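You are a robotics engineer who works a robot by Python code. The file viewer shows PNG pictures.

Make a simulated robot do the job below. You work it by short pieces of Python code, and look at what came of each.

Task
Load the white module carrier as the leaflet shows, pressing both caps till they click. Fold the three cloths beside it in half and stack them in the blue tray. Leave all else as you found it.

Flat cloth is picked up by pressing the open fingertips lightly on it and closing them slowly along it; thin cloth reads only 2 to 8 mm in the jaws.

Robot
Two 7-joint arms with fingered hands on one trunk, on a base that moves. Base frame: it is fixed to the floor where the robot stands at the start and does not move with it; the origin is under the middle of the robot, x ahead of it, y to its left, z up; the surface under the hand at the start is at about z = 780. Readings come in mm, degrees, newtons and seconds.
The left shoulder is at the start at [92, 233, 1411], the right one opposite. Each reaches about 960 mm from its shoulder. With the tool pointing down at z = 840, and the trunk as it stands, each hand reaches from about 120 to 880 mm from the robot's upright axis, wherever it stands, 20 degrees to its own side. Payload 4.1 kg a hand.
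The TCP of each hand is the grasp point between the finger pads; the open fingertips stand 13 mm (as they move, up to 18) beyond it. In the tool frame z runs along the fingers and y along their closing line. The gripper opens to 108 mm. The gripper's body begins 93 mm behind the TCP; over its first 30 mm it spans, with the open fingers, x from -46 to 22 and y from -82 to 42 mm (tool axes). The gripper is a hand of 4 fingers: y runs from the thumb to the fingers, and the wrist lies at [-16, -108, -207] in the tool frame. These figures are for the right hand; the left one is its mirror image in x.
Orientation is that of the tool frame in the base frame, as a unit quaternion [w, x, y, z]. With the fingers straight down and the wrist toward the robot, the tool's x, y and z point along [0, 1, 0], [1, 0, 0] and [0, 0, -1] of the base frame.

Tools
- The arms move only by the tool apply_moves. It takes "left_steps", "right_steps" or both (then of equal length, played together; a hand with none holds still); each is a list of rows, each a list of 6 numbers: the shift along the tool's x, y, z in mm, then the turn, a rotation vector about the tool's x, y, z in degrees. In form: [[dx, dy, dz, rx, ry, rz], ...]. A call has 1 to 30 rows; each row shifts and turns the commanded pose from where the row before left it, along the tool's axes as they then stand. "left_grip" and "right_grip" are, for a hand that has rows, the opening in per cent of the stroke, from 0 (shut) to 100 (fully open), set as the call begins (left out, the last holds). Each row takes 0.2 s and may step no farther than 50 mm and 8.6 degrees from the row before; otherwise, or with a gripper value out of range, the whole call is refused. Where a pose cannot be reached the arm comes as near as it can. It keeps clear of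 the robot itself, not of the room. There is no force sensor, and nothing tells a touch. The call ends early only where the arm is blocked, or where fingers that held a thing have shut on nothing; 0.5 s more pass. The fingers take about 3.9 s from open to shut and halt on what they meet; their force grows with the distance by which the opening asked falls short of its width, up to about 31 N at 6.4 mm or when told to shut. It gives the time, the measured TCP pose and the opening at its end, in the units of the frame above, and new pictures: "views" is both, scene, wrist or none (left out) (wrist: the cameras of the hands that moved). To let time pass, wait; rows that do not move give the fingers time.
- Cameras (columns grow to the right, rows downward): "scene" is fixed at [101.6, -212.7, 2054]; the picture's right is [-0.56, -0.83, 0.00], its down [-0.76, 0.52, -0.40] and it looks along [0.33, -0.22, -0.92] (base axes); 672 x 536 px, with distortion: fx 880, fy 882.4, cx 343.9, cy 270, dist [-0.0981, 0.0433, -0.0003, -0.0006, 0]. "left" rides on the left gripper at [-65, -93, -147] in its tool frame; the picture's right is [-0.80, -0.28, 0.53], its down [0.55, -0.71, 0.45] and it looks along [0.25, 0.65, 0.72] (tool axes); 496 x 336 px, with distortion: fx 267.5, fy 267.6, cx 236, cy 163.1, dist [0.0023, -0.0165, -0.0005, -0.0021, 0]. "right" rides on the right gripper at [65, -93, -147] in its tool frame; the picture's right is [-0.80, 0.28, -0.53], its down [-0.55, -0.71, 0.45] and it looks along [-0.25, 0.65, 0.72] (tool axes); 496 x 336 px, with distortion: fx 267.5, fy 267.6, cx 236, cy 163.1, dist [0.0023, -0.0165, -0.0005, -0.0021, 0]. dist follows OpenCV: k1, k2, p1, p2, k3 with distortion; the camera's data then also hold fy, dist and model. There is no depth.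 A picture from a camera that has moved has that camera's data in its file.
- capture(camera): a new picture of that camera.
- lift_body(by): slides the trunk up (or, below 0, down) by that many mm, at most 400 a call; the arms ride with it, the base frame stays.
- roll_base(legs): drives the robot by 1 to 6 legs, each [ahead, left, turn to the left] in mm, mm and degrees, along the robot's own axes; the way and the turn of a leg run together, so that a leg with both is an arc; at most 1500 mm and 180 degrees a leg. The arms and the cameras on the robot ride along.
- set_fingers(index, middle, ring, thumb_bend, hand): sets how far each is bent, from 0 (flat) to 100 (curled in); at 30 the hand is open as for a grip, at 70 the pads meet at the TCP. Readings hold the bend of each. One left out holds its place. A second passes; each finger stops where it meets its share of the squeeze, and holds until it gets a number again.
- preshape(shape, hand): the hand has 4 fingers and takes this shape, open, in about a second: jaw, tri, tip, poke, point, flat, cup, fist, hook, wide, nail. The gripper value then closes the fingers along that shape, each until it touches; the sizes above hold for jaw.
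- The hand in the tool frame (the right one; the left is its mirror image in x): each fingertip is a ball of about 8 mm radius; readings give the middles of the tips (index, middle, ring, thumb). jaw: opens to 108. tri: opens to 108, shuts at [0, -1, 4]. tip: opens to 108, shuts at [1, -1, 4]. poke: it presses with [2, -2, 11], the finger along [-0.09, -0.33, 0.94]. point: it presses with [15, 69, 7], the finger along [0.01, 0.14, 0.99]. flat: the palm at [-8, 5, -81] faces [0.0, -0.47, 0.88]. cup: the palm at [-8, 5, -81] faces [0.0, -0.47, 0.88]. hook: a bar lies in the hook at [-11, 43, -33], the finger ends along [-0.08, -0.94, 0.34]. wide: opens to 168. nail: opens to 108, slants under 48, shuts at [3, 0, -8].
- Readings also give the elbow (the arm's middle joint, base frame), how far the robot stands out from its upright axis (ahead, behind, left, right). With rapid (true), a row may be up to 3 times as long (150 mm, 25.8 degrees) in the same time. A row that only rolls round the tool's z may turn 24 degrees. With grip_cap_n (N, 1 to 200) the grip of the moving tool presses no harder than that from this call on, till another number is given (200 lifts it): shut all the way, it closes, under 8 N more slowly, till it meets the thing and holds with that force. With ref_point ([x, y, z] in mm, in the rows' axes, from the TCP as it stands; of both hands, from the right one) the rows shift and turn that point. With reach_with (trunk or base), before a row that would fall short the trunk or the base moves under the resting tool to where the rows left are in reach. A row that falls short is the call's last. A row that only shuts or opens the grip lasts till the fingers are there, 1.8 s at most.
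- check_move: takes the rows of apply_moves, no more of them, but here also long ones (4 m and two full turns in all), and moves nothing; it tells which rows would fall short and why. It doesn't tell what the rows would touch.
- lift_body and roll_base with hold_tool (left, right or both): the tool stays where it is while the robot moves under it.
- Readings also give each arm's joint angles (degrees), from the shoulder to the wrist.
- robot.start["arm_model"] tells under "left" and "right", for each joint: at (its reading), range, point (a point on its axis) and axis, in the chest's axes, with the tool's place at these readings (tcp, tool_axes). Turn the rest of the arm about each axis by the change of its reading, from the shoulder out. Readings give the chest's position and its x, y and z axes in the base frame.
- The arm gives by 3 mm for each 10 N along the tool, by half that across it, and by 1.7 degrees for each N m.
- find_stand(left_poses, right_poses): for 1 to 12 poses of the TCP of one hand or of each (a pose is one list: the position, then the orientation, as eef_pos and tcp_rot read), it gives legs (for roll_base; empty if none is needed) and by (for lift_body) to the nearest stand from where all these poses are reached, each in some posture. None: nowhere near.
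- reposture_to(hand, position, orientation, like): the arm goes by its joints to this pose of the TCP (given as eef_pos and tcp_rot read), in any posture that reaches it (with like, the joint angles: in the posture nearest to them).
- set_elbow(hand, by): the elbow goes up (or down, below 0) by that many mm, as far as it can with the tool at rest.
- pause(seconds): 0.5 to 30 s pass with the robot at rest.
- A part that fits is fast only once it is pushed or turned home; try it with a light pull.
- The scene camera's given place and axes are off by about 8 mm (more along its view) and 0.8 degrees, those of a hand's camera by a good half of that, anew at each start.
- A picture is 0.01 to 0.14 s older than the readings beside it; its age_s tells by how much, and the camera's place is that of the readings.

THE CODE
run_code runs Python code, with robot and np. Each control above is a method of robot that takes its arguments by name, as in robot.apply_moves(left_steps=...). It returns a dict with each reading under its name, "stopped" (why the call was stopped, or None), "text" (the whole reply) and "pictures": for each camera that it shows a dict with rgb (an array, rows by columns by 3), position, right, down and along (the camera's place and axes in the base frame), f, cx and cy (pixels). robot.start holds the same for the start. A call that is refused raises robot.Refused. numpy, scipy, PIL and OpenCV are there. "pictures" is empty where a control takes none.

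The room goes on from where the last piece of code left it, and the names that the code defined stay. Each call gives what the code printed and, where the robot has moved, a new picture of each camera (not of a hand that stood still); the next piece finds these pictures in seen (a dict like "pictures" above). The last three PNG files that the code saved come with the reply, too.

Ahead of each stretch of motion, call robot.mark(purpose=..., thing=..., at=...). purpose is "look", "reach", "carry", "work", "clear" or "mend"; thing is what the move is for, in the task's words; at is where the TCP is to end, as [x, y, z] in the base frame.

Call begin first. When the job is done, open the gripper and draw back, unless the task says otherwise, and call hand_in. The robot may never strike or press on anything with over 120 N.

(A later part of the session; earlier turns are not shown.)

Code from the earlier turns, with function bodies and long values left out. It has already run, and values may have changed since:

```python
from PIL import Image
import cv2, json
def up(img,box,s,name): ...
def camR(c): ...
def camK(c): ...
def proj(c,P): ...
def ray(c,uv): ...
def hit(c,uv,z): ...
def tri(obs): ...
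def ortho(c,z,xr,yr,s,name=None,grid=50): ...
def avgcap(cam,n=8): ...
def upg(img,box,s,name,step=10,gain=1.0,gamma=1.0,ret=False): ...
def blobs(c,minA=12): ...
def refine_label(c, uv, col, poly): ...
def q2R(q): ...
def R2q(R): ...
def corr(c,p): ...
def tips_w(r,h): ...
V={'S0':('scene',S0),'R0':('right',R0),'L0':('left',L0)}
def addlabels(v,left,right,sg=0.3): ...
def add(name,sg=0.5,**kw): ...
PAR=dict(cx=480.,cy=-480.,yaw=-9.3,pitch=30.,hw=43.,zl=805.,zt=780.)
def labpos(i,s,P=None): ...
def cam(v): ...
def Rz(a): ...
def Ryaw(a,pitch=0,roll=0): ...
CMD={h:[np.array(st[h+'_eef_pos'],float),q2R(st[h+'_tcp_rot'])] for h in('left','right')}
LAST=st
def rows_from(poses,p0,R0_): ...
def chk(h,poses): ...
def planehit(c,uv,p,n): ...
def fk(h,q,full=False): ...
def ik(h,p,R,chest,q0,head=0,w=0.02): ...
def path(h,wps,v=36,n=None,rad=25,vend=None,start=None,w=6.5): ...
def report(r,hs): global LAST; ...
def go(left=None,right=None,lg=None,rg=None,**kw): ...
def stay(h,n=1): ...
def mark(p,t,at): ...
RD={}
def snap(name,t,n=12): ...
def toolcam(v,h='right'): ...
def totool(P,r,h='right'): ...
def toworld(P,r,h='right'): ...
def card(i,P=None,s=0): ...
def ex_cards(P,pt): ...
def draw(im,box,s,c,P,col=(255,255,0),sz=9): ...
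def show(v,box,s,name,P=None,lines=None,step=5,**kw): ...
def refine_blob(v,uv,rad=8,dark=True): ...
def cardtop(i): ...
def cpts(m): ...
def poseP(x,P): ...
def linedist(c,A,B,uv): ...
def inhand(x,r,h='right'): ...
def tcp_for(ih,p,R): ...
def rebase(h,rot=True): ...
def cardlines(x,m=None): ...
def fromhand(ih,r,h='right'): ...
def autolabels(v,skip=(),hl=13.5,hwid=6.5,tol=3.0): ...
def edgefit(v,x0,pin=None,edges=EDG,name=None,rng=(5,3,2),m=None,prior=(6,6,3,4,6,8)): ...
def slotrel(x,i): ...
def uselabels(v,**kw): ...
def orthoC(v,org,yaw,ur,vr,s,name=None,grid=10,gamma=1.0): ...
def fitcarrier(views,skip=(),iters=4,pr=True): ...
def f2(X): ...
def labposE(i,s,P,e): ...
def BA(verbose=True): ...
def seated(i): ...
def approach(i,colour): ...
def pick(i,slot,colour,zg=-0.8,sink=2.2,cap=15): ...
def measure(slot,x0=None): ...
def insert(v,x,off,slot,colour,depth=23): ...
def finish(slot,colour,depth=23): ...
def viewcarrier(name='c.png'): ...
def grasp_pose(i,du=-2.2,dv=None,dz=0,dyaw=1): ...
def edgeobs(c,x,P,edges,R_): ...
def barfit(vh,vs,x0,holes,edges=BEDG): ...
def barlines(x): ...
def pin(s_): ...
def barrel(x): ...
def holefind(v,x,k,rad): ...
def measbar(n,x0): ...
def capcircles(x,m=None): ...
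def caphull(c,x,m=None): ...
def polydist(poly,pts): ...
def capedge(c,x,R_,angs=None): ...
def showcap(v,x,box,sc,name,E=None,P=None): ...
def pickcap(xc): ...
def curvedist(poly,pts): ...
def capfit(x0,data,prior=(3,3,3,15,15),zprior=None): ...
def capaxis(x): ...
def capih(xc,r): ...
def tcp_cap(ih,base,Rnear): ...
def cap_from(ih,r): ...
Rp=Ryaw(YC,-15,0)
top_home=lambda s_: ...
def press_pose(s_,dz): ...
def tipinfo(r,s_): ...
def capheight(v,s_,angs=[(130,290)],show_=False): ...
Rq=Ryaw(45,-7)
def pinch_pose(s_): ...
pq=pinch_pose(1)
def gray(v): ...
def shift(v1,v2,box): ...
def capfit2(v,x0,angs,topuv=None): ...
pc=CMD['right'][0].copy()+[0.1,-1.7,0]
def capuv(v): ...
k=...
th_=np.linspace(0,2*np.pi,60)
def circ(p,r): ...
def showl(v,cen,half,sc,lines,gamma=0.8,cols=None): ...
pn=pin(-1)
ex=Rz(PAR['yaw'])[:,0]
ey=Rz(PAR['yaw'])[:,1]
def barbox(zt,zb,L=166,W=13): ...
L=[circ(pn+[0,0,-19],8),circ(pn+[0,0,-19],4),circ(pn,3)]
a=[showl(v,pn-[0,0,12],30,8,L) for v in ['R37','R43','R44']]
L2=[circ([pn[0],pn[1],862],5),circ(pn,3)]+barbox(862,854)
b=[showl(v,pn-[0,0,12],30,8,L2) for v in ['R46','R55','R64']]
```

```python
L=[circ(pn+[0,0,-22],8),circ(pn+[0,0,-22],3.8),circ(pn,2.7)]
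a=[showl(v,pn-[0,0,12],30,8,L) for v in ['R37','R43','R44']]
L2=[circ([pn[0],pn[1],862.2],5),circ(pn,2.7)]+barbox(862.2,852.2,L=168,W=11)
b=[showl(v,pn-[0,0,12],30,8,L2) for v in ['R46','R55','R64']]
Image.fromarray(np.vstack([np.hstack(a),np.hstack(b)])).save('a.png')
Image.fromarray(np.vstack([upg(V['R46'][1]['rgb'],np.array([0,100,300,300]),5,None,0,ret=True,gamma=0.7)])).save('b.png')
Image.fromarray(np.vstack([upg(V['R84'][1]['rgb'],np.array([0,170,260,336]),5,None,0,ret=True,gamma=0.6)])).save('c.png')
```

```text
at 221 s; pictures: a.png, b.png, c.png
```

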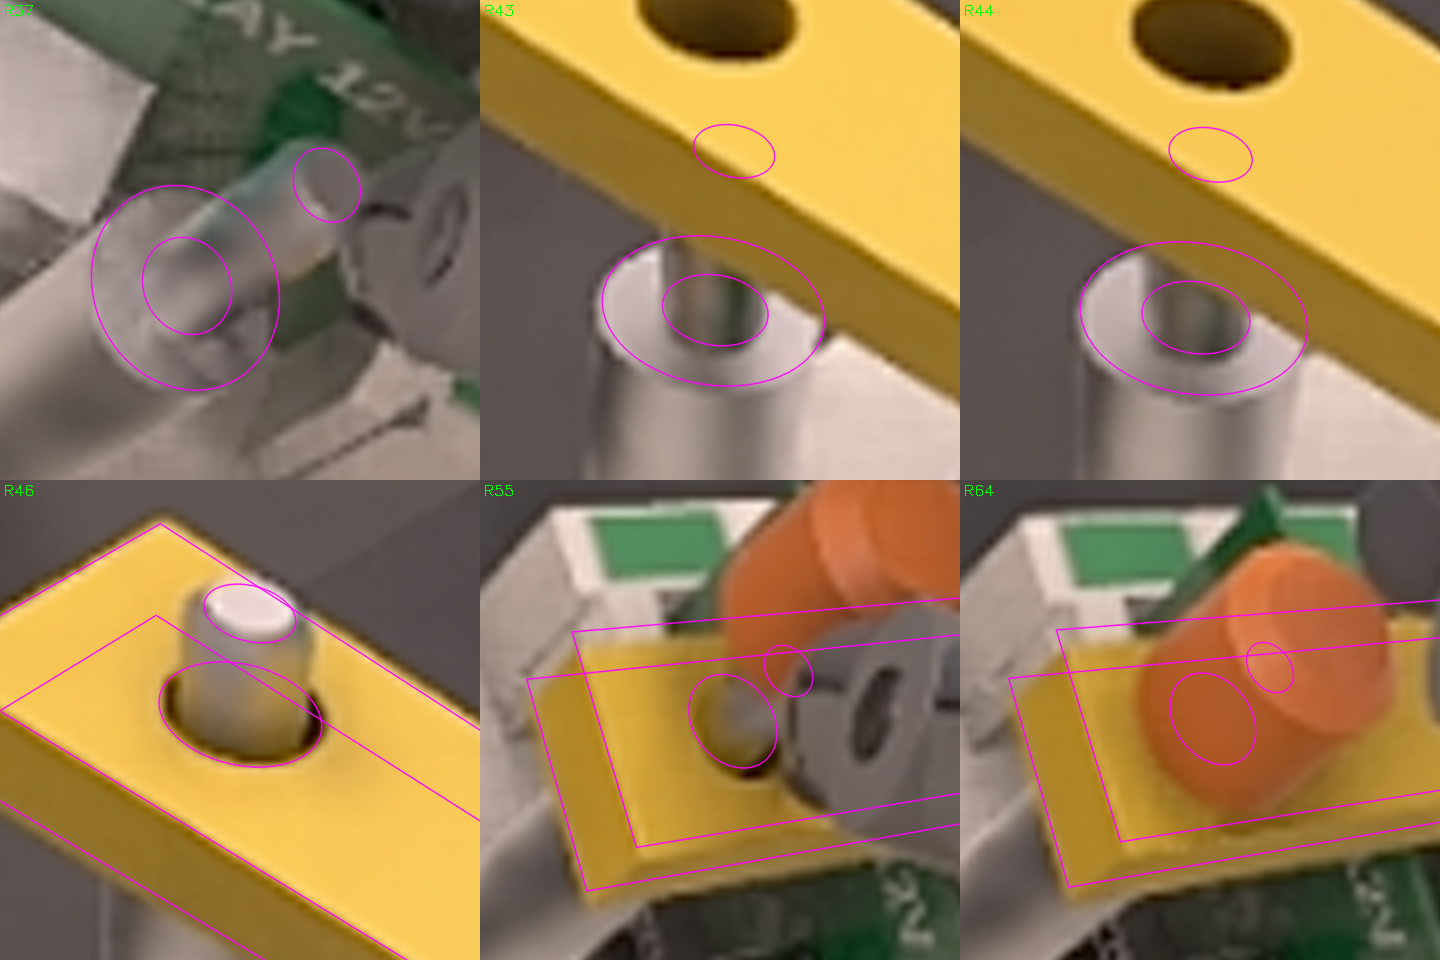

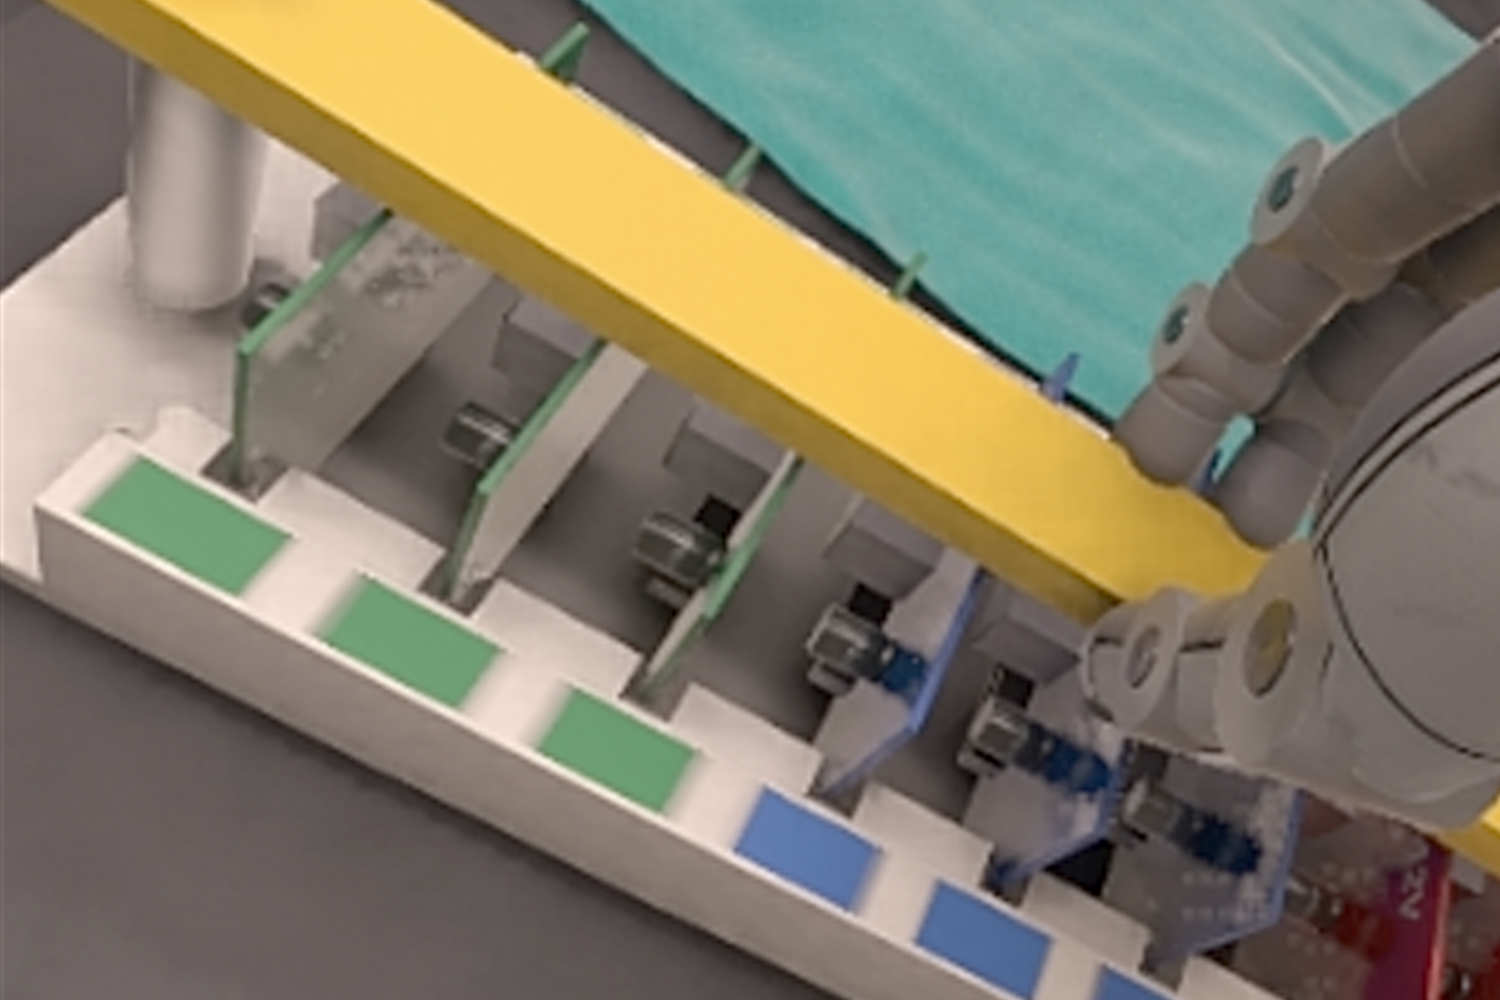

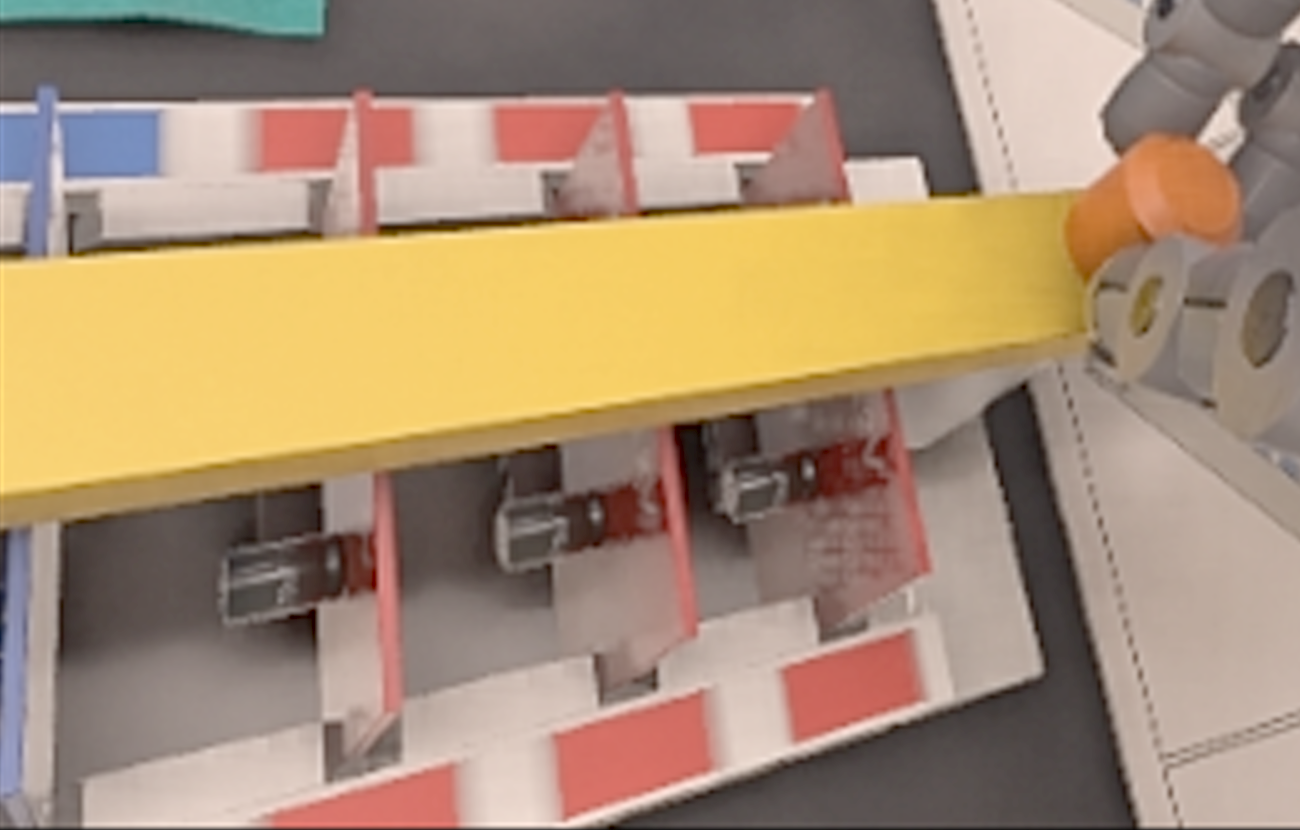

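```python
ims=[np.clip(V[v][1]['rgb'],0,255).astype(np.uint8) for v in ['R46','R47','R48','R53','R54','R55']]
Image.fromarray(np.vstack([np.hstack(ims[:3]),np.hstack(ims[3:])])).save('a.png')
for v in ['R46','R47','R48','R53','R54','R55']: print(v,cam(v)['position'].round(0),RD[v]['right_gripper_width'],RD[v]['right_eef_pos'])
print(cam('L65')['position'])
```

```text
R46 [ 383. -579. 1013.] 16.5 [464.5, -483.7, 865.9]
R47 [ 160. -652.  968.] 38.6 [282.4, -626.0, 820.7]
R48 [ 159. -655.  944.] 13.1 [281.1, -629.9, 796.4]
R53 [ 129. -722.  945.] 37.0 [257.7, -689.5, 804.8]
R54 [ 130. -722.  938.] 13.1 [258.8, -690.3, 798.0]
R55 [ 189. -508. 1029.] 9.3 [322.3, -464.1, 895.7]
[ 589.33 -142.54 1120.9 ]
at 221 s; pictures: a.png
```

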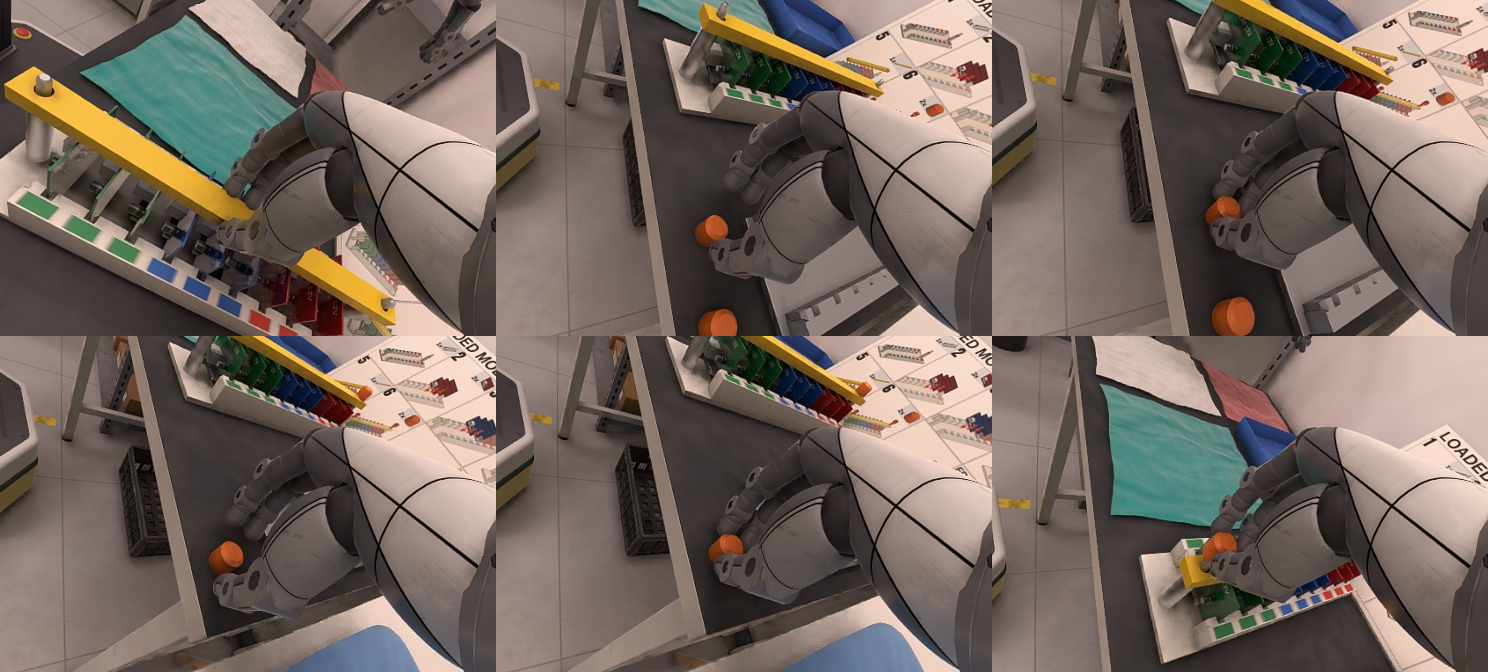

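```python
L2=[circ([pn[0],pn[1],862.2],5),circ(pn,2.7),circ(pn+[0,0,-22.4],8)]+barbox(862.2,852.2,L=168,W=11)
def crop(v,b,sc,lines,gamma=0.8):
    c=cam(v); b=np.array(b); im=upg(V[v][1]['rgb'],b,sc,None,0,ret=True,gamma=gamma).copy()
    for L in lines:
        L=np.asarray(L,float)
        if len(L)<10: L=np.vstack([np.linspace(L[i],L[i+1],20) for i in range(len(L)-1)])
        uv=(proj(c,L)-b[:2])*sc
        cv2.polylines(im,[np.round(uv*16).astype(np.int32)],False,(255,0,255),1,cv2.LINE_AA,shift=4)
    return im
Image.fromarray(np.hstack([crop('R47',[190,0,260,70],11,[]),crop('R47',[190,0,260,70],11,L2)])).save('a.png')
pf=pin(1)
L3=[circ([pf[0],pf[1],862.2],10),circ([pf[0],pf[1],881.2],7),circ(pf+[0,0,-22.4],8)]+barbox(862.2,852.2,L=168,W=11)
Image.fromarray(np.hstack([crop('R53',[335,35,385,85],15,[]),crop('R53',[335,35,385,85],15,L3)])).save('b.png')
```

```text
at 221 s; pictures: a.png, b.png
```

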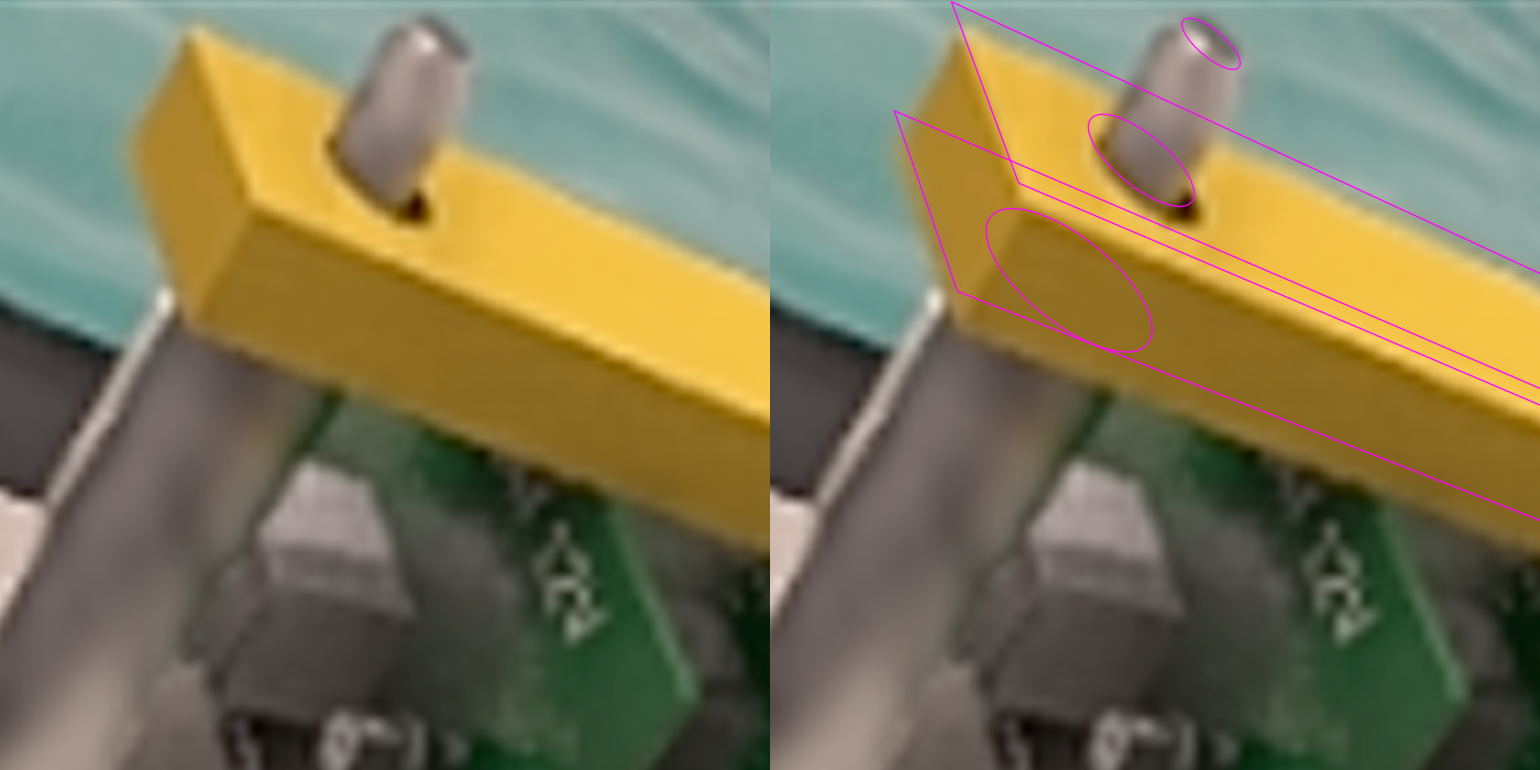

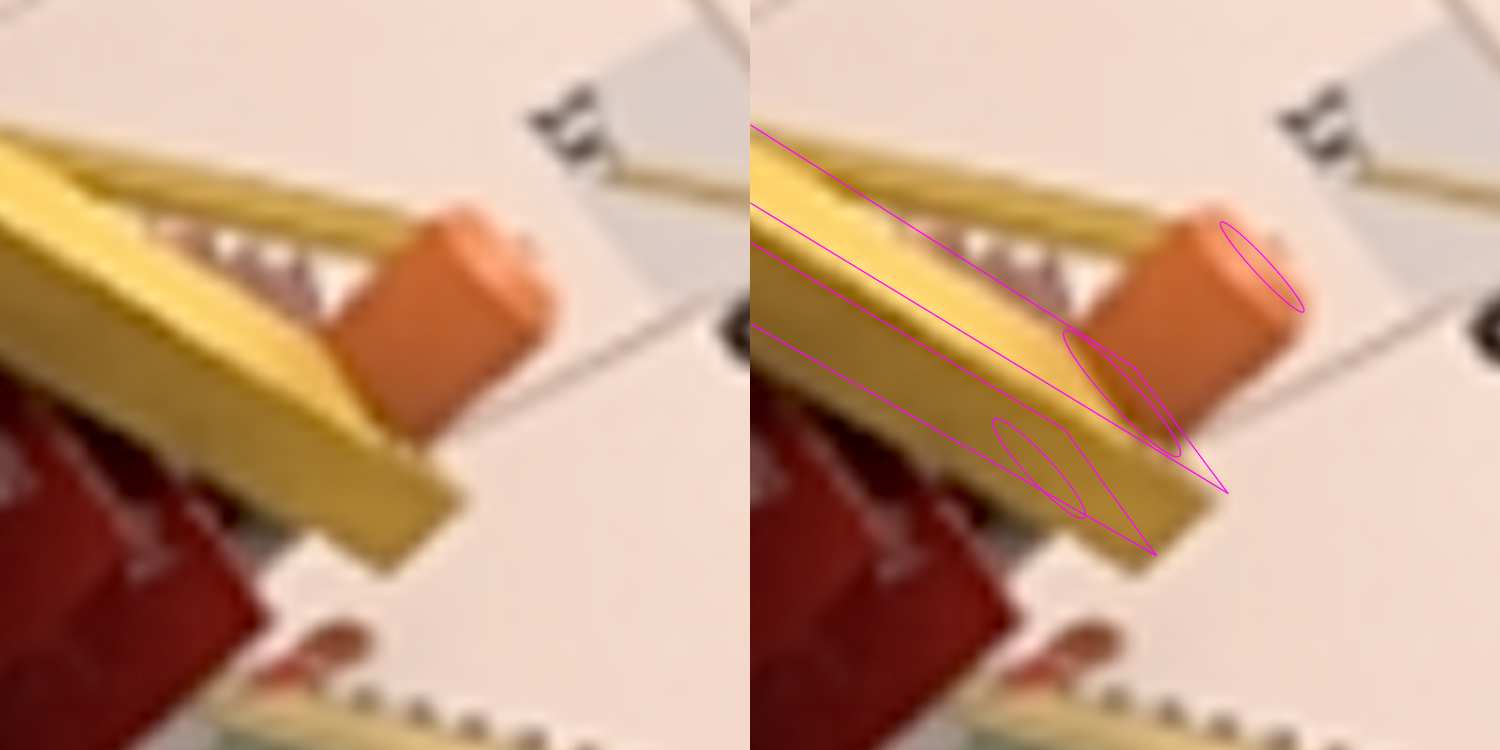

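```python
for v in ['R58','R59','R60','R61','R62','R63','R64','R66','R67','R68','R69','R71','R72','R73','R81','R84']:
    r=RD[v]; print(v,r['time_s'],r['right_eef_pos'],r['chest position'],r['chest axes'][2],r['right_joint angles'],r['right_fingertips'][0],r['robot x, y, heading'])
print(RD['R68']['text'])
```

```text
R58 190.4 [323.8, -461.0, 913.9] [3.9, -3.4, 1389.3] [0.0027, -0.0024, 1.0] [-35.0, 60.5, -3.6, 95.9, -51.8, 39.1, 81.3] [2.1, 4.4, 5.5] [2.2, -3.3, -0.1]
R59 191.7 [320.8, -464.5, 897.2] [3.7, -3.2, 1389.3] [0.0026, -0.0023, 1.0] [-33.9, 58.8, -4.7, 93.3, -51.6, 40.1, 79.0] [2.2, 0.4, 2.8] [2.2, -3.3, -0.1]
R60 193.2 [321.6, -464.5, 893.4] [2.5, -1.5, 1389.4] [0.0018, -0.001, 1.0] [-33.2, 58.2, -5.1, 92.1, -51.3, 40.7, 78.2] [1.5, 1.3, 2.7] [2.2, -3.3, -0.1]
R61 194.3 [321.1, -464.0, 891.7] [1.7, -0.9, 1389.4] [0.0012, -0.0006, 1.0] [-33.0, 57.9, -5.2, 91.7, -51.1, 40.9, 77.8] [1.5, 1.3, 2.7] [2.2, -3.3, -0.1]
R62 195.0 [323.0, -463.0, 891.3] [1.1, 0.1, 1389.6] [0.0007, 0.0002, 1.0] [-32.5, 57.8, -5.4, 91.4, -51.1, 41.0, 77.7] [3.3, -1.4, 3.7] [2.2, -3.3, -0.1]
R63 195.6 [323.1, -462.6, 891.6] [-0.2, 1.1, 1389.7] [-0.0002, 0.0009, 1.0] [-32.3, 57.7, -5.5, 91.1, -50.9, 41.3, 77.6] [3.3, -1.4, 3.7] [2.2, -3.3, -0.1]
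R64 196.9 [321.4, -463.6, 905.3] [3.8, -3.2, 1389.6] [0.0027, -0.0023, 1.0] [-34.5, 59.1, -3.5, 94.4, -52.6, 40.3, 80.5] [2.7, -0.4, 2.9] [2.2, -3.3, -0.1]
R66 199.9 [628.2, -504.1, 903.8] [5.9, -3.3, 1389.6] [0.0042, -0.0024, 1.0] [21.8, 52.6, -27.3, 43.7, -53.7, 55.3, 83.7] [2.7, -0.4, 2.9] [2.2, -3.3, -0.1]
R67 201.0 [628.0, -504.0, 892.7] [4.9, -2.5, 1389.7] [0.0035, -0.0018, 1.0] [22.4, 51.2, -27.5, 40.9, -53.1, 55.9, 81.5] [3.0, -0.2, 2.5] [2.2, -3.3, -0.1]
R68 202.9 [628.9, -504.2, 891.4] [0.9, 0.5, 1389.8] [0.0005, 0.0004, 1.0] [23.6, 50.0, -27.5, 37.5, -52.2, 57.3, 79.4] [1.7, -0.1, 2.1] [2.2, -3.3, -0.1]
R69 204.7 [625.3, -503.9, 911.3] [6.0, -3.4, 1389.6] [0.0043, -0.0024, 1.0] [24.0, 56.8, -33.2, 48.8, -59.7, 52.5, 93.9] [1.7, -0.1, 2.1] [2.2, -3.3, -0.1]
R71 210.9 [625.4, -503.9, 879.1] [6.3, -3.9, 1389.6] [0.0045, -0.0028, 1.0] [24.6, 53.2, -33.5, 42.9, -58.8, 52.5, 88.9] [9.3, 15.0, 4.1] [2.2, -3.3, -0.1]
R72 212.0 [625.4, -503.5, 883.5] [6.1, -3.6, 1389.6] [0.0044, -0.0026, 1.0] [24.5, 53.7, -33.5, 43.8, -58.9, 52.5, 89.6] [9.3, 15.0, 4.1] [2.2, -3.3, -0.1]
R73 213.1 [625.0, -502.8, 891.6] [6.1, -3.5, 1389.6] [0.0044, -0.0025, 1.0] [24.2, 54.7, -33.5, 45.5, -59.0, 52.4, 91.0] [9.7, 14.3, 3.8] [2.2, -3.3, -0.1]
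R81 219.3 [625.6, -505.7, 878.7] [6.3, -3.3, 1389.6] [0.0046, -0.0023, 1.0] [24.8, 53.0, -33.6, 42.1, -58.3, 53.0, 88.3] [10.9, 13.5, 4.0] [2.2, -3.3, -0.1]
R84 221.4 [625.5, -505.5, 877.5] [5.5, -3.0, 1389.6] [0.0039, -0.0021, 1.0] [25.0, 52.8, -33.6, 41.5, -58.3, 53.1, 88.0] [8.5, 14.2, 4.0] [2.2, -3.3, -0.1]
time_s: 202.9
left_eef_pos: [680.8, -74.9, 973.3]
left_tcp_rot: [0.0, 0.707, 0.707, 0.0]
left_gripper_width: 107.5
left_shape: jaw
left_bend: [30.0, 30.0, 30.0, 30.0]
left_fingertips: [[-9.4, 61.2, 3.6], [9.8, 61.3, 4.2], [27.4, 61.8, -0.6], [6.7, -60.5, 1.8]]
left_joint angles: [92.3, 14.1, -122.8, 84.6, 46.4, -49.5, 121.8]
left_elbow: [473.0, 188.0, 1396.0]
right_eef_pos: [628.9, -504.2, 891.4]
right_tcp_rot: [0.05, 0.378, 0.916, 0.127]
right_gripper_width: 0.0
right_shape: poke
right_bend: [71.0, 93.0, 95.0, 100.0]
right_fingertips: [[1.7, -0.1, 2.1], [-9.6, -5.0, -50.4], [-27.5, -8.0, -58.6], [5.6, -2.8, -44.7]]
right_joint angles: [23.6, 50.0, -27.5, 37.5, -52.2, 57.3, 79.4]
right_elbow: [236.0, -511.0, 1171.0]
right joints allow a turn about the tool's z of: [40.0, -20.0]
trunk travel left (down, up): [-896.0, 44.0]
robot x, y, heading: [2.2, -3.3, -0.1]
stands out: [760.0, 290.0, 310.0, 700.0]
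chest position: [0.9, 0.5, 1389.8]
chest axes: [[1.0, 0.0, -0.0005], [0.0, 1.0, -0.0004], [0.0005, 0.0004, 1.0]]
at 221 s; pictures: none, as the robot has not moved
```

```python
mark('work','far cap',[pc[0],pc[1],875])
first=True
for z in (872,869,866,863):
    r=go(right=path('right',[(np.array([pc[0],pc[1],z]),Rq)],n=2),**({'grip_cap_n':200} if first else {})); first=False
    snap(f'R{k}','right',6); cu=capuv(f'R{k}'); print('   ',k,z,cu,r['chest position'],r['right_fingertips']); k+=1
    if cu[1][2]<-1.8 or r['right_eef_pos'][2]<873.5 or r['stopped']: break
Image.fromarray(np.hstack([upg(V[v][1]['rgb'],np.array([195,180,265,260]),7,None,0,ret=True,gamma=0.8) for v in ['R84',f'R{k-2}',f'R{k-1}']])).save('a.png')
```

```text
right t 222.3 pos [ 625.6 -507.   875.1] err [ 1.11 -0.59  3.1 ] roterr [ 0.06  0.04 -0.24] w 8.7 q [ 25.  52. -34.  41. -58.  53.  87.]
    85 872 (array([232.32, 209.12]), array([-0.18,  0.6 , -0.16]), array([-1.8, -2.6])) [5.4, -3.5, 1389.6] [[4.8, 15.7, 3.9], [-11.1, 0.4, -0.2], [-27.1, -3.7, -70.9], [0.4, -10.6, 2.2]]
right t 223.2 pos [ 626.2 -508.3  874.5] err [ 1.71 -1.89  5.5 ] roterr [-0.09 -0.04 -0.1 ] w 7.0 q [ 25.  52. -34.  40. -58.  53.  87.]
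    86 869 (array([231.47, 207.13]), array([-0.25,  0.82, -0.06]), array([-0.7, -4.5])) [5.1, -3.5, 1389.6] [[8.4, 16.1, 5.0], [-10.0, -0.3, 0.2], [-27.1, -3.7, -70.9], [1.2, -9.5, 1.4]]
right t 224.1 pos [ 626.6 -508.7  873.6] err [ 2.11 -2.29  7.6 ] roterr [-0.24 -0.1   0.  ] w 7.0 q [ 26.  52. -34.  39. -58.  54.  86.]
    87 866 (array([231.73, 206.48]), array([-0.17,  0.56, -0.12]), array([-0.4, -4. ])) [4.0, -2.8, 1389.7] [[9.9, 16.6, 4.7], [-10.0, 0.7, 0.5], [-27.1, -3.7, -70.9], [0.9, -10.2, 2.1]]
right t 225.0 pos [ 627.9 -509.9  870.9] err [ 3.41 -3.49  7.9 ] roterr [-0.13 -0.15  0.11] w 5.3 q [ 26.  52. -34.  39. -58.  53.  86.]
    88 863 (array([231.13, 203.88]), array([-0.22,  0.69, -0.69]), array([ 1.4, -6. ])) [5.3, -4.1, 1389.6] [[14.5, 14.6, 4.6], [-8.3, -1.1, -0.9], [-27.1, -3.7, -70.9], [0.9, -10.2, 2.1]]
at 225 s; pictures: scene, right, a.png
```

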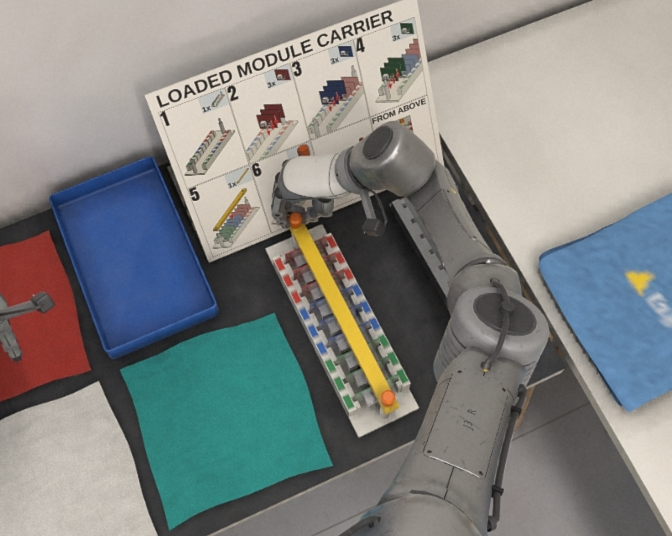

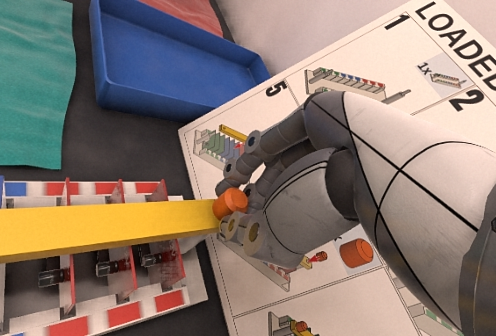

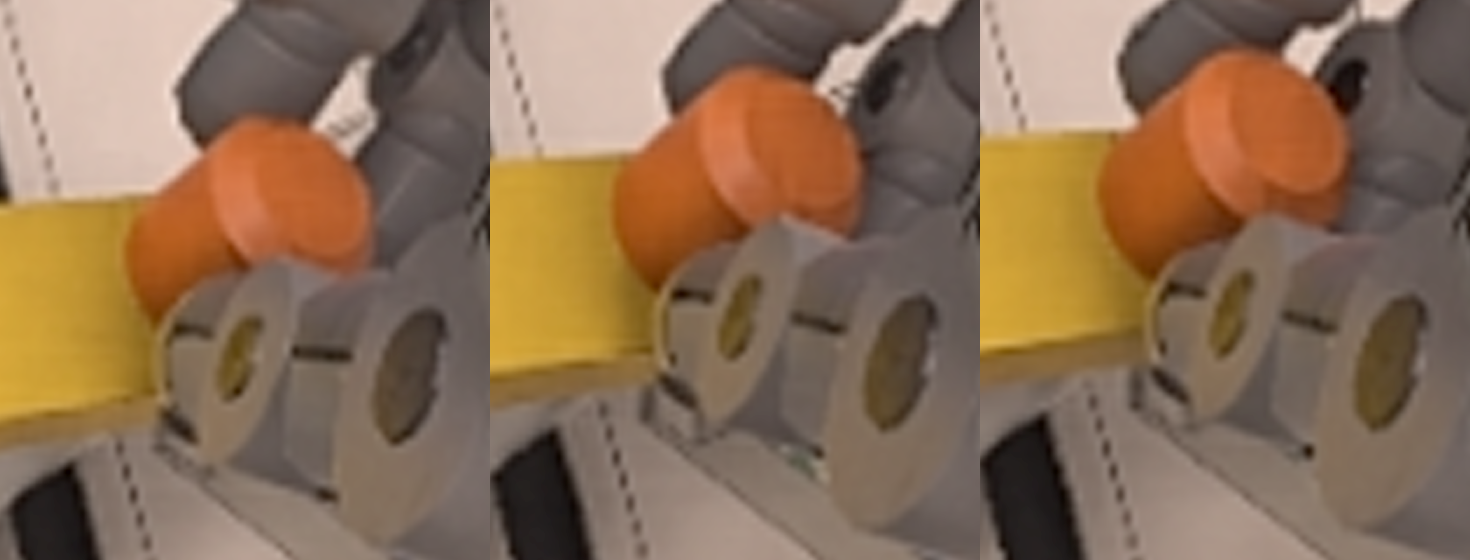

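```python
mark('mend','far cap',pq+[0,0,32])
pm=np.array([626.2,-508.5,871.3])
r=go(right=path('right',[(pm,Rq)],n=2),grip_cap_n=6)
r=go(right=[(pm+[-0.5,1,0.5],Rq),(pm+[-1,2,1.5],Rq),(pm+[-1.3,3,3],Rq),(pm+[-1.5,4,5],Rq)],rg=36)
print(r['right_fingertips'])
pA=press_pose(1,14)
r=go(right=path('right',[(CMD['right'][0]+[0,0,18],Rq),(pA+[0,0,8],Rp)],v=12,rad=8))
snap('R89','right',12); snap('S89','scene',8); print(capheight('R89',1))
for a,b in [('S66','S89')]:
    print(a,b,'far plate',shift(a,b,[262,236,295,275]),'near',shift(a,b,[350,385,420,440]),'mid',shift(a,b,[300,290,380,360]),'tray',shift(a,b,[90,280,220,360]))
Image.fromarray(np.hstack([showl(v,pin(1),35,8,[]) for v in ['R69','R89']])).save('a.png')
```

```text
right t 225.9 pos [ 626.9 -508.9  872.7] err [ 0.7 -0.4  1.4] roterr [ 0.06  0.04 -0.24] w 9.1 q [ 26.  52. -34.  40. -58.  54.  87.]
right t 227.3 pos [ 626.  -503.4  876.1] err [ 1.3  1.1 -0.2] roterr [-0.    0.19 -0.23] w 38.6 q [ 25.  53. -34.  42. -58.  53.  88.]
[[8.5, 26.6, 5.3], [-9.4, 28.7, 3.6], [-27.2, -7.1, -61.6], [-2.0, -28.0, 3.3]]
right t 229.0 pos [ 627.7 -503.   914.2] err [0.16 1.64 0.1 ] roterr [-0.02  0.41 -0.25] w 39.0 q [ 21.  54. -28.  46. -53.  55.  85.]
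[-0.18  2.14 -9.96]
S66 S89 far plate (array([-0.92,  0.96], dtype=float32), 0.987) near (array([0.49, 0.53], dtype=float32), 0.992) mid (array([-0.22,  0.8 ], dtype=float32), 0.986) tray (array([ 0., -0.], dtype=float32), 0.999)
at 229 s; pictures: scene, right, a.png
```

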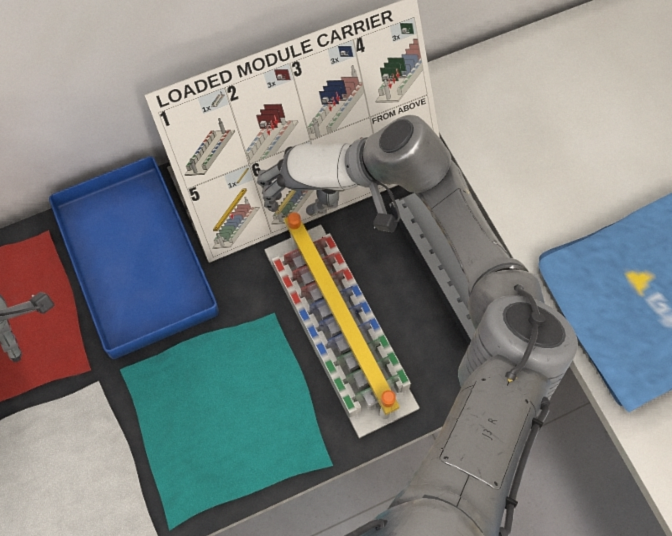

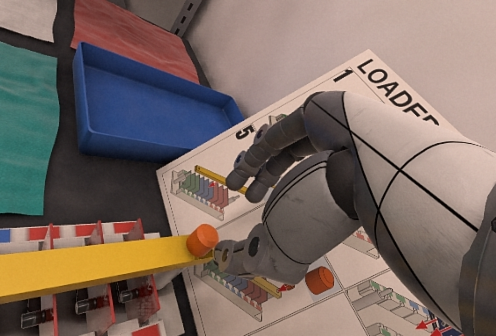

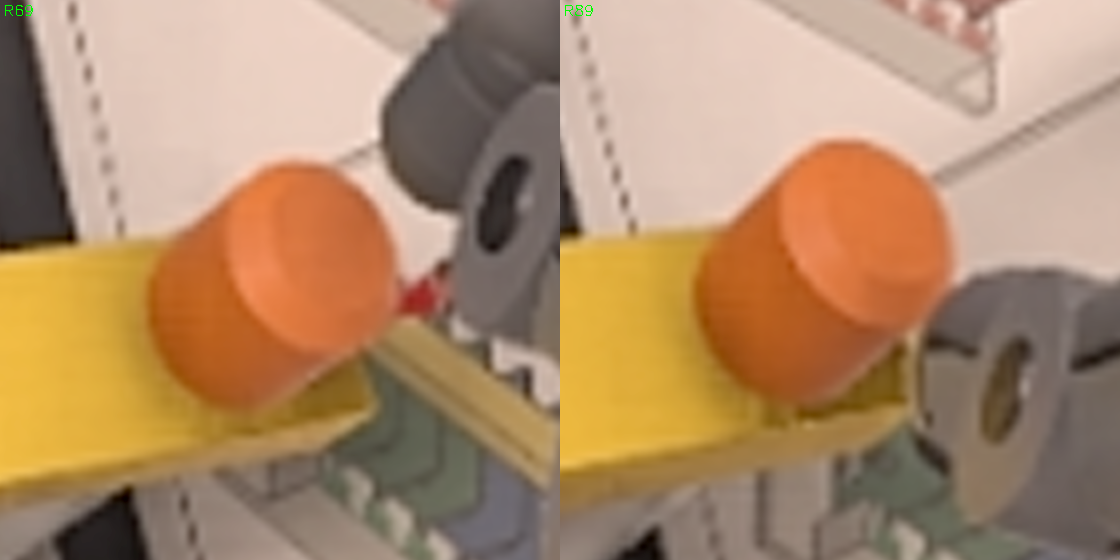

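```python
old=dict(PAR)
fitcarrier(['S66']); a=np.array([PAR['cx'],PAR['cy'],PAR['yaw']])
fitcarrier(['S89']); b=np.array([PAR['cx'],PAR['cy'],PAR['yaw']])
PAR.update(cx=old['cx']+b[0]-a[0],cy=old['cy']+b[1]-a[1],yaw=old['yaw']+b[2]-a[2]); print(b-a,pin(1),pin(-1))
print(capheight('R89',1))
Image.fromarray(upg(V['R89'][1]['rgb'],np.array([160,150,400,336]),6,None,0,ret=True,gamma=1.0)).save('a.png')
# which stored wrist views see the final panel largest?
Pf=np.array([660,-600,840.])
c=cam('S65'); n=np.cross(np.array([612.87,-784.45,780])-[681,-368,780],np.array([826.46,-393.51,1044.63])-[681,-368,780]); n/=np.linalg.norm(n)
d=ray(c,(350,165))[0]; Pf=c['position']+d*((np.array([681,-368,780])-c['position'])@n)/(d@n); print(Pf)
for v in V:
    if V[v][0]=='right':
        c=cam(v); u=proj(c,Pf[None])[0]; dd=np.linalg.norm(Pf-c['position'])
        if 0<u[0]<496 and 0<u[1]<336 and dd<330: print(v,u.round(0),dd.round(0),end='; ')
```

```text
carrier [ 474.86 -480.71   -8.12] n 18 rms 0.08
carrier [ 474.16 -479.77   -7.66] n 18 rms 0.08
[-0.7   0.95  0.46] [ 625.77 -500.17  872.9 ] [ 322.5 -459.4  872.9]
[ 0.04 -0.15 -9.55]
[ 672.19 -634.41  841.49]
R1 [173.  98.] 294.0; R2 [180.  84.] 286.0; R3 [186.  72.] 276.0; R4 [186.  71.] 274.0; R5 [187.  69.] 274.0; R6 [167. 103.] 302.0; R8 [334. 205.] 321.0; R9 [339. 204.] 320.0; R13 [377. 173.] 324.0; R14 [382. 160.] 317.0; R15 [383. 154.] 314.0; R19 [201.  63.] 306.0; R28 [178.  89.] 254.0;
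at 229 s; pictures: a.png
```

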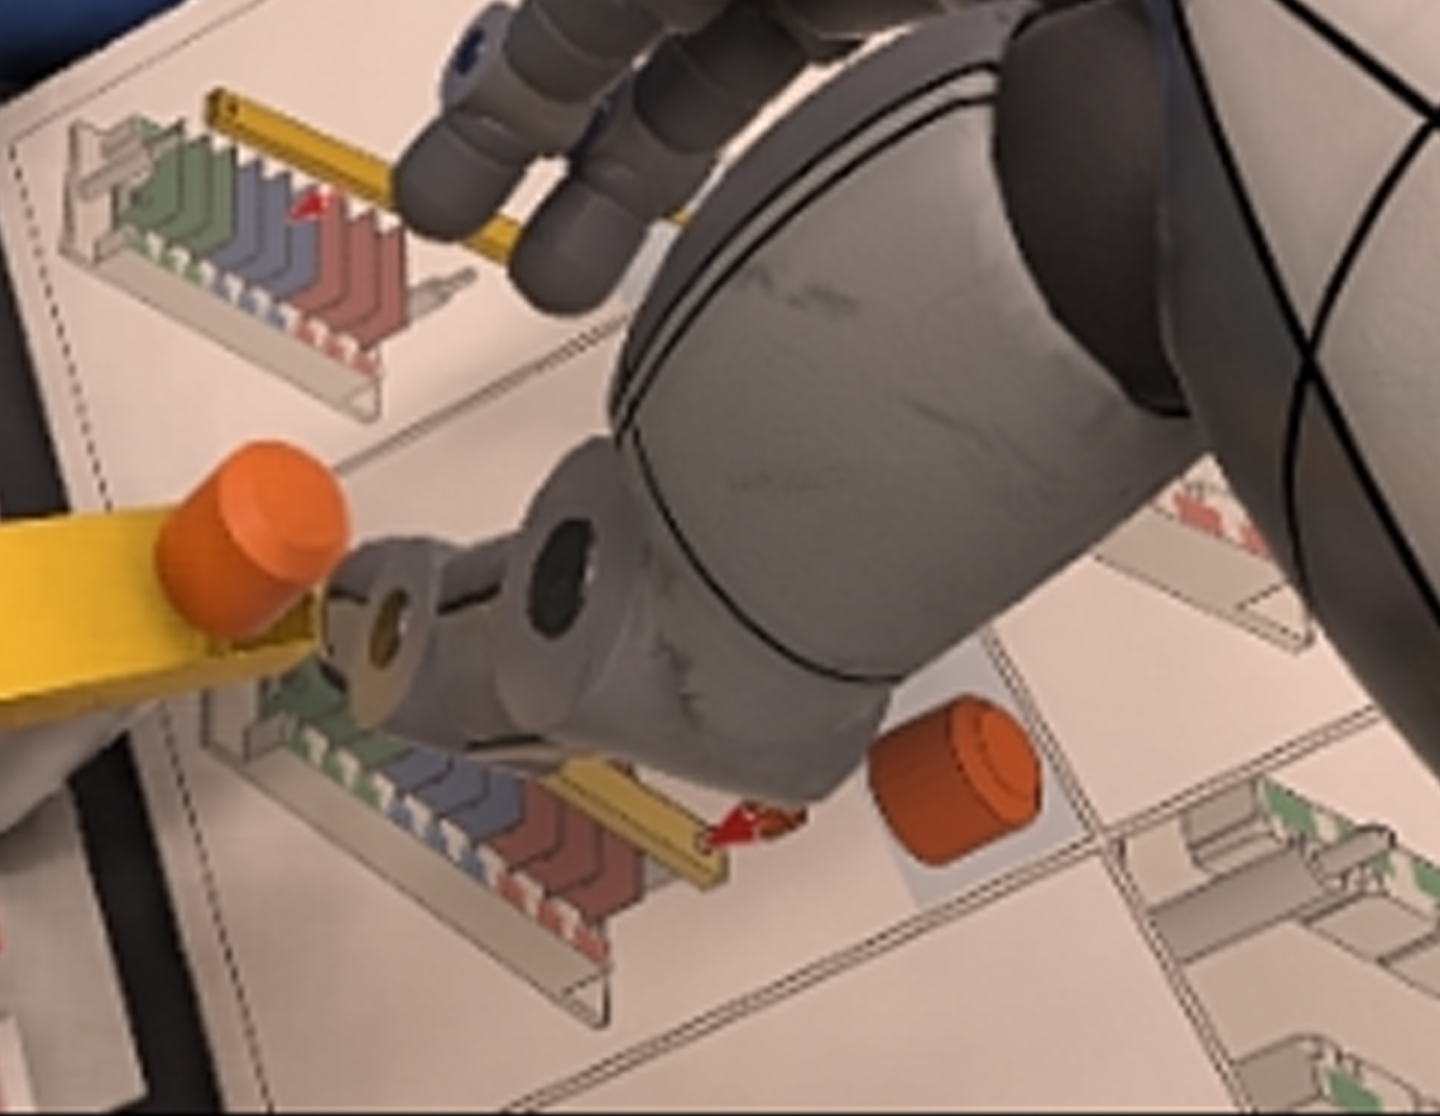

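```python
mark('work','far cap',press_pose(1,0))
r=robot.preshape(shape='poke',hand='right'); report(r,['right'])
off=np.array([-0.4,-1.0,0])
r=go(right=path('right',[(press_pose(1,3)+off,Rp)],n=6)); tipinfo(r,1)
snap('R90','right',10); print(capheight('R90',1))
```

```text
right t 230.6 pos [ 628.7 -502.9  914.6] err [1.16 1.74 0.5 ] roterr [-0.02  0.41 -0.25] w 0.0 q [ 22.  54. -28.  46. -53.  55.  85.]
right t 232.1 pos [ 627.7 -501.7  895.7] err [1.09 1.77 0.6 ] roterr [-0.02  0.41 -0.25] w 0.0 q [ 22.  52. -29.  43. -52.  55.  82.]
   tip [1.7, 1.0, 3.3] 71.0 ball-home [1.99 0.97 3.48]
[-0.02 -0.07 -9.43]
at 232 s; pictures: scene, right
```

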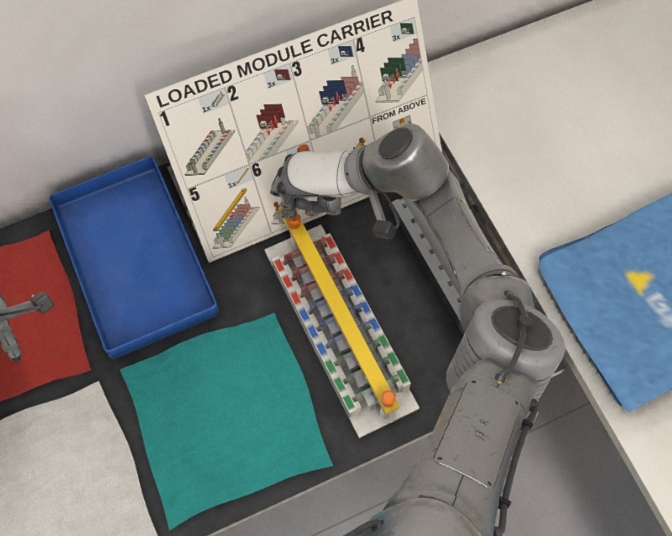

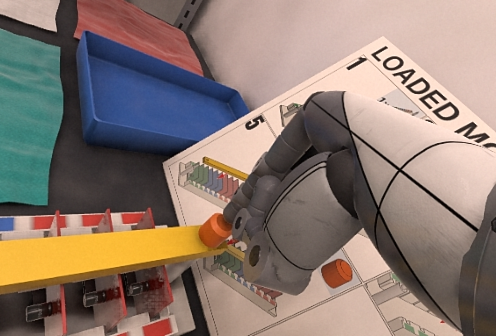

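```python
off=np.array([-1.6,-1.8,0]); k=91
base=np.array(LAST['chest position'])
for dz,n_ in ((-8,4),(-16,3),(-20,2),(-24,2)):
    r=go(right=path('right',[(press_pose(1,dz)+off,Rp)],n=n_)); tipinfo(r,1)
    snap(f'R{k}','right',8); ch=capheight(f'R{k}',1); d=np.array(r['chest position'])-base
    print('   ',k,dz,ch,'F arm',round((r['right_eef_pos'][2]-CMD['right'][0][2])*3.33,1),'F chest',(d[:2]/[-0.096,0.073]).round(0)); k+=1
    if ch[2]<-11.2 or r['stopped']: break
ims=[]
for v in ['R90','R91',f'R{k-1}']:
    c=cam(v); u=proj(c,pin(1)[None])[0]; b=np.array([int(u[0])-35,int(u[1])-35,int(u[0])+35,int(u[1])+35])
    ims.append(showcap(v,np.r_[pin(1)+[0,0,-9.6],0,0],b,7,None))
Image.fromarray(np.hstack(ims)).save('a.png')
```

```text
right t 233.2 pos [ 627.5 -502.   890.5] err [2.09 2.27 6.4 ] roterr [-0.44  0.33 -0.22] w 0.0 q [ 22.  51. -29.  40. -52.  56.  80.]
   tip [2.6, 1.4, 4.0] 70.0 ball-home [ 1.57  1.73 -2.27]
    91 -8 [ 0.05 -0.4  -9.75] F arm 21.3 F chest [16. 22.]
right t 234.5 pos [ 628.9 -501.1  888.9] err [ 3.49  3.17 12.8 ] roterr [-0.69  0.31 -0.22] w 0.0 q [ 23.  50. -29.  39. -51.  56.  79.]
   tip [2.9, 0.9, 3.4] 71.0 ball-home [ 2.31  2.39 -3.42]
    92 -16 [  0.01  -0.24 -10.57] F arm 42.6 F chest [32. 42.]
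right t 235.1 pos [ 629.4 -501.   889.1] err [ 3.99  3.27 17.  ] roterr [-0.92  0.04 -0.25] w 0.0 q [ 23.  50. -29.  38. -51.  56.  79.]
   tip [2.8, 0.7, 3.3] 71.0 ball-home [ 2.75  2.26 -3.18]
    93 -20 [  0.02  -0.23 -10.59] F arm 56.6 F chest [46. 56.]
right t 235.8 pos [ 630.5 -499.9  888.4] err [ 5.09  4.37 20.3 ] roterr [-0.78  0.1  -0.25] w 0.0 q [ 24.  50. -29.  38. -51.  56.  79.]
   tip [2.7, -2.0, 3.2] 71.0 ball-home [ 2.07  1.42 -4.52]
    94 -24 [ -0.01  -0.16 -10.77] F arm 67.6 F chest [48. 67.]
at 236 s; pictures: scene, right, a.png
```

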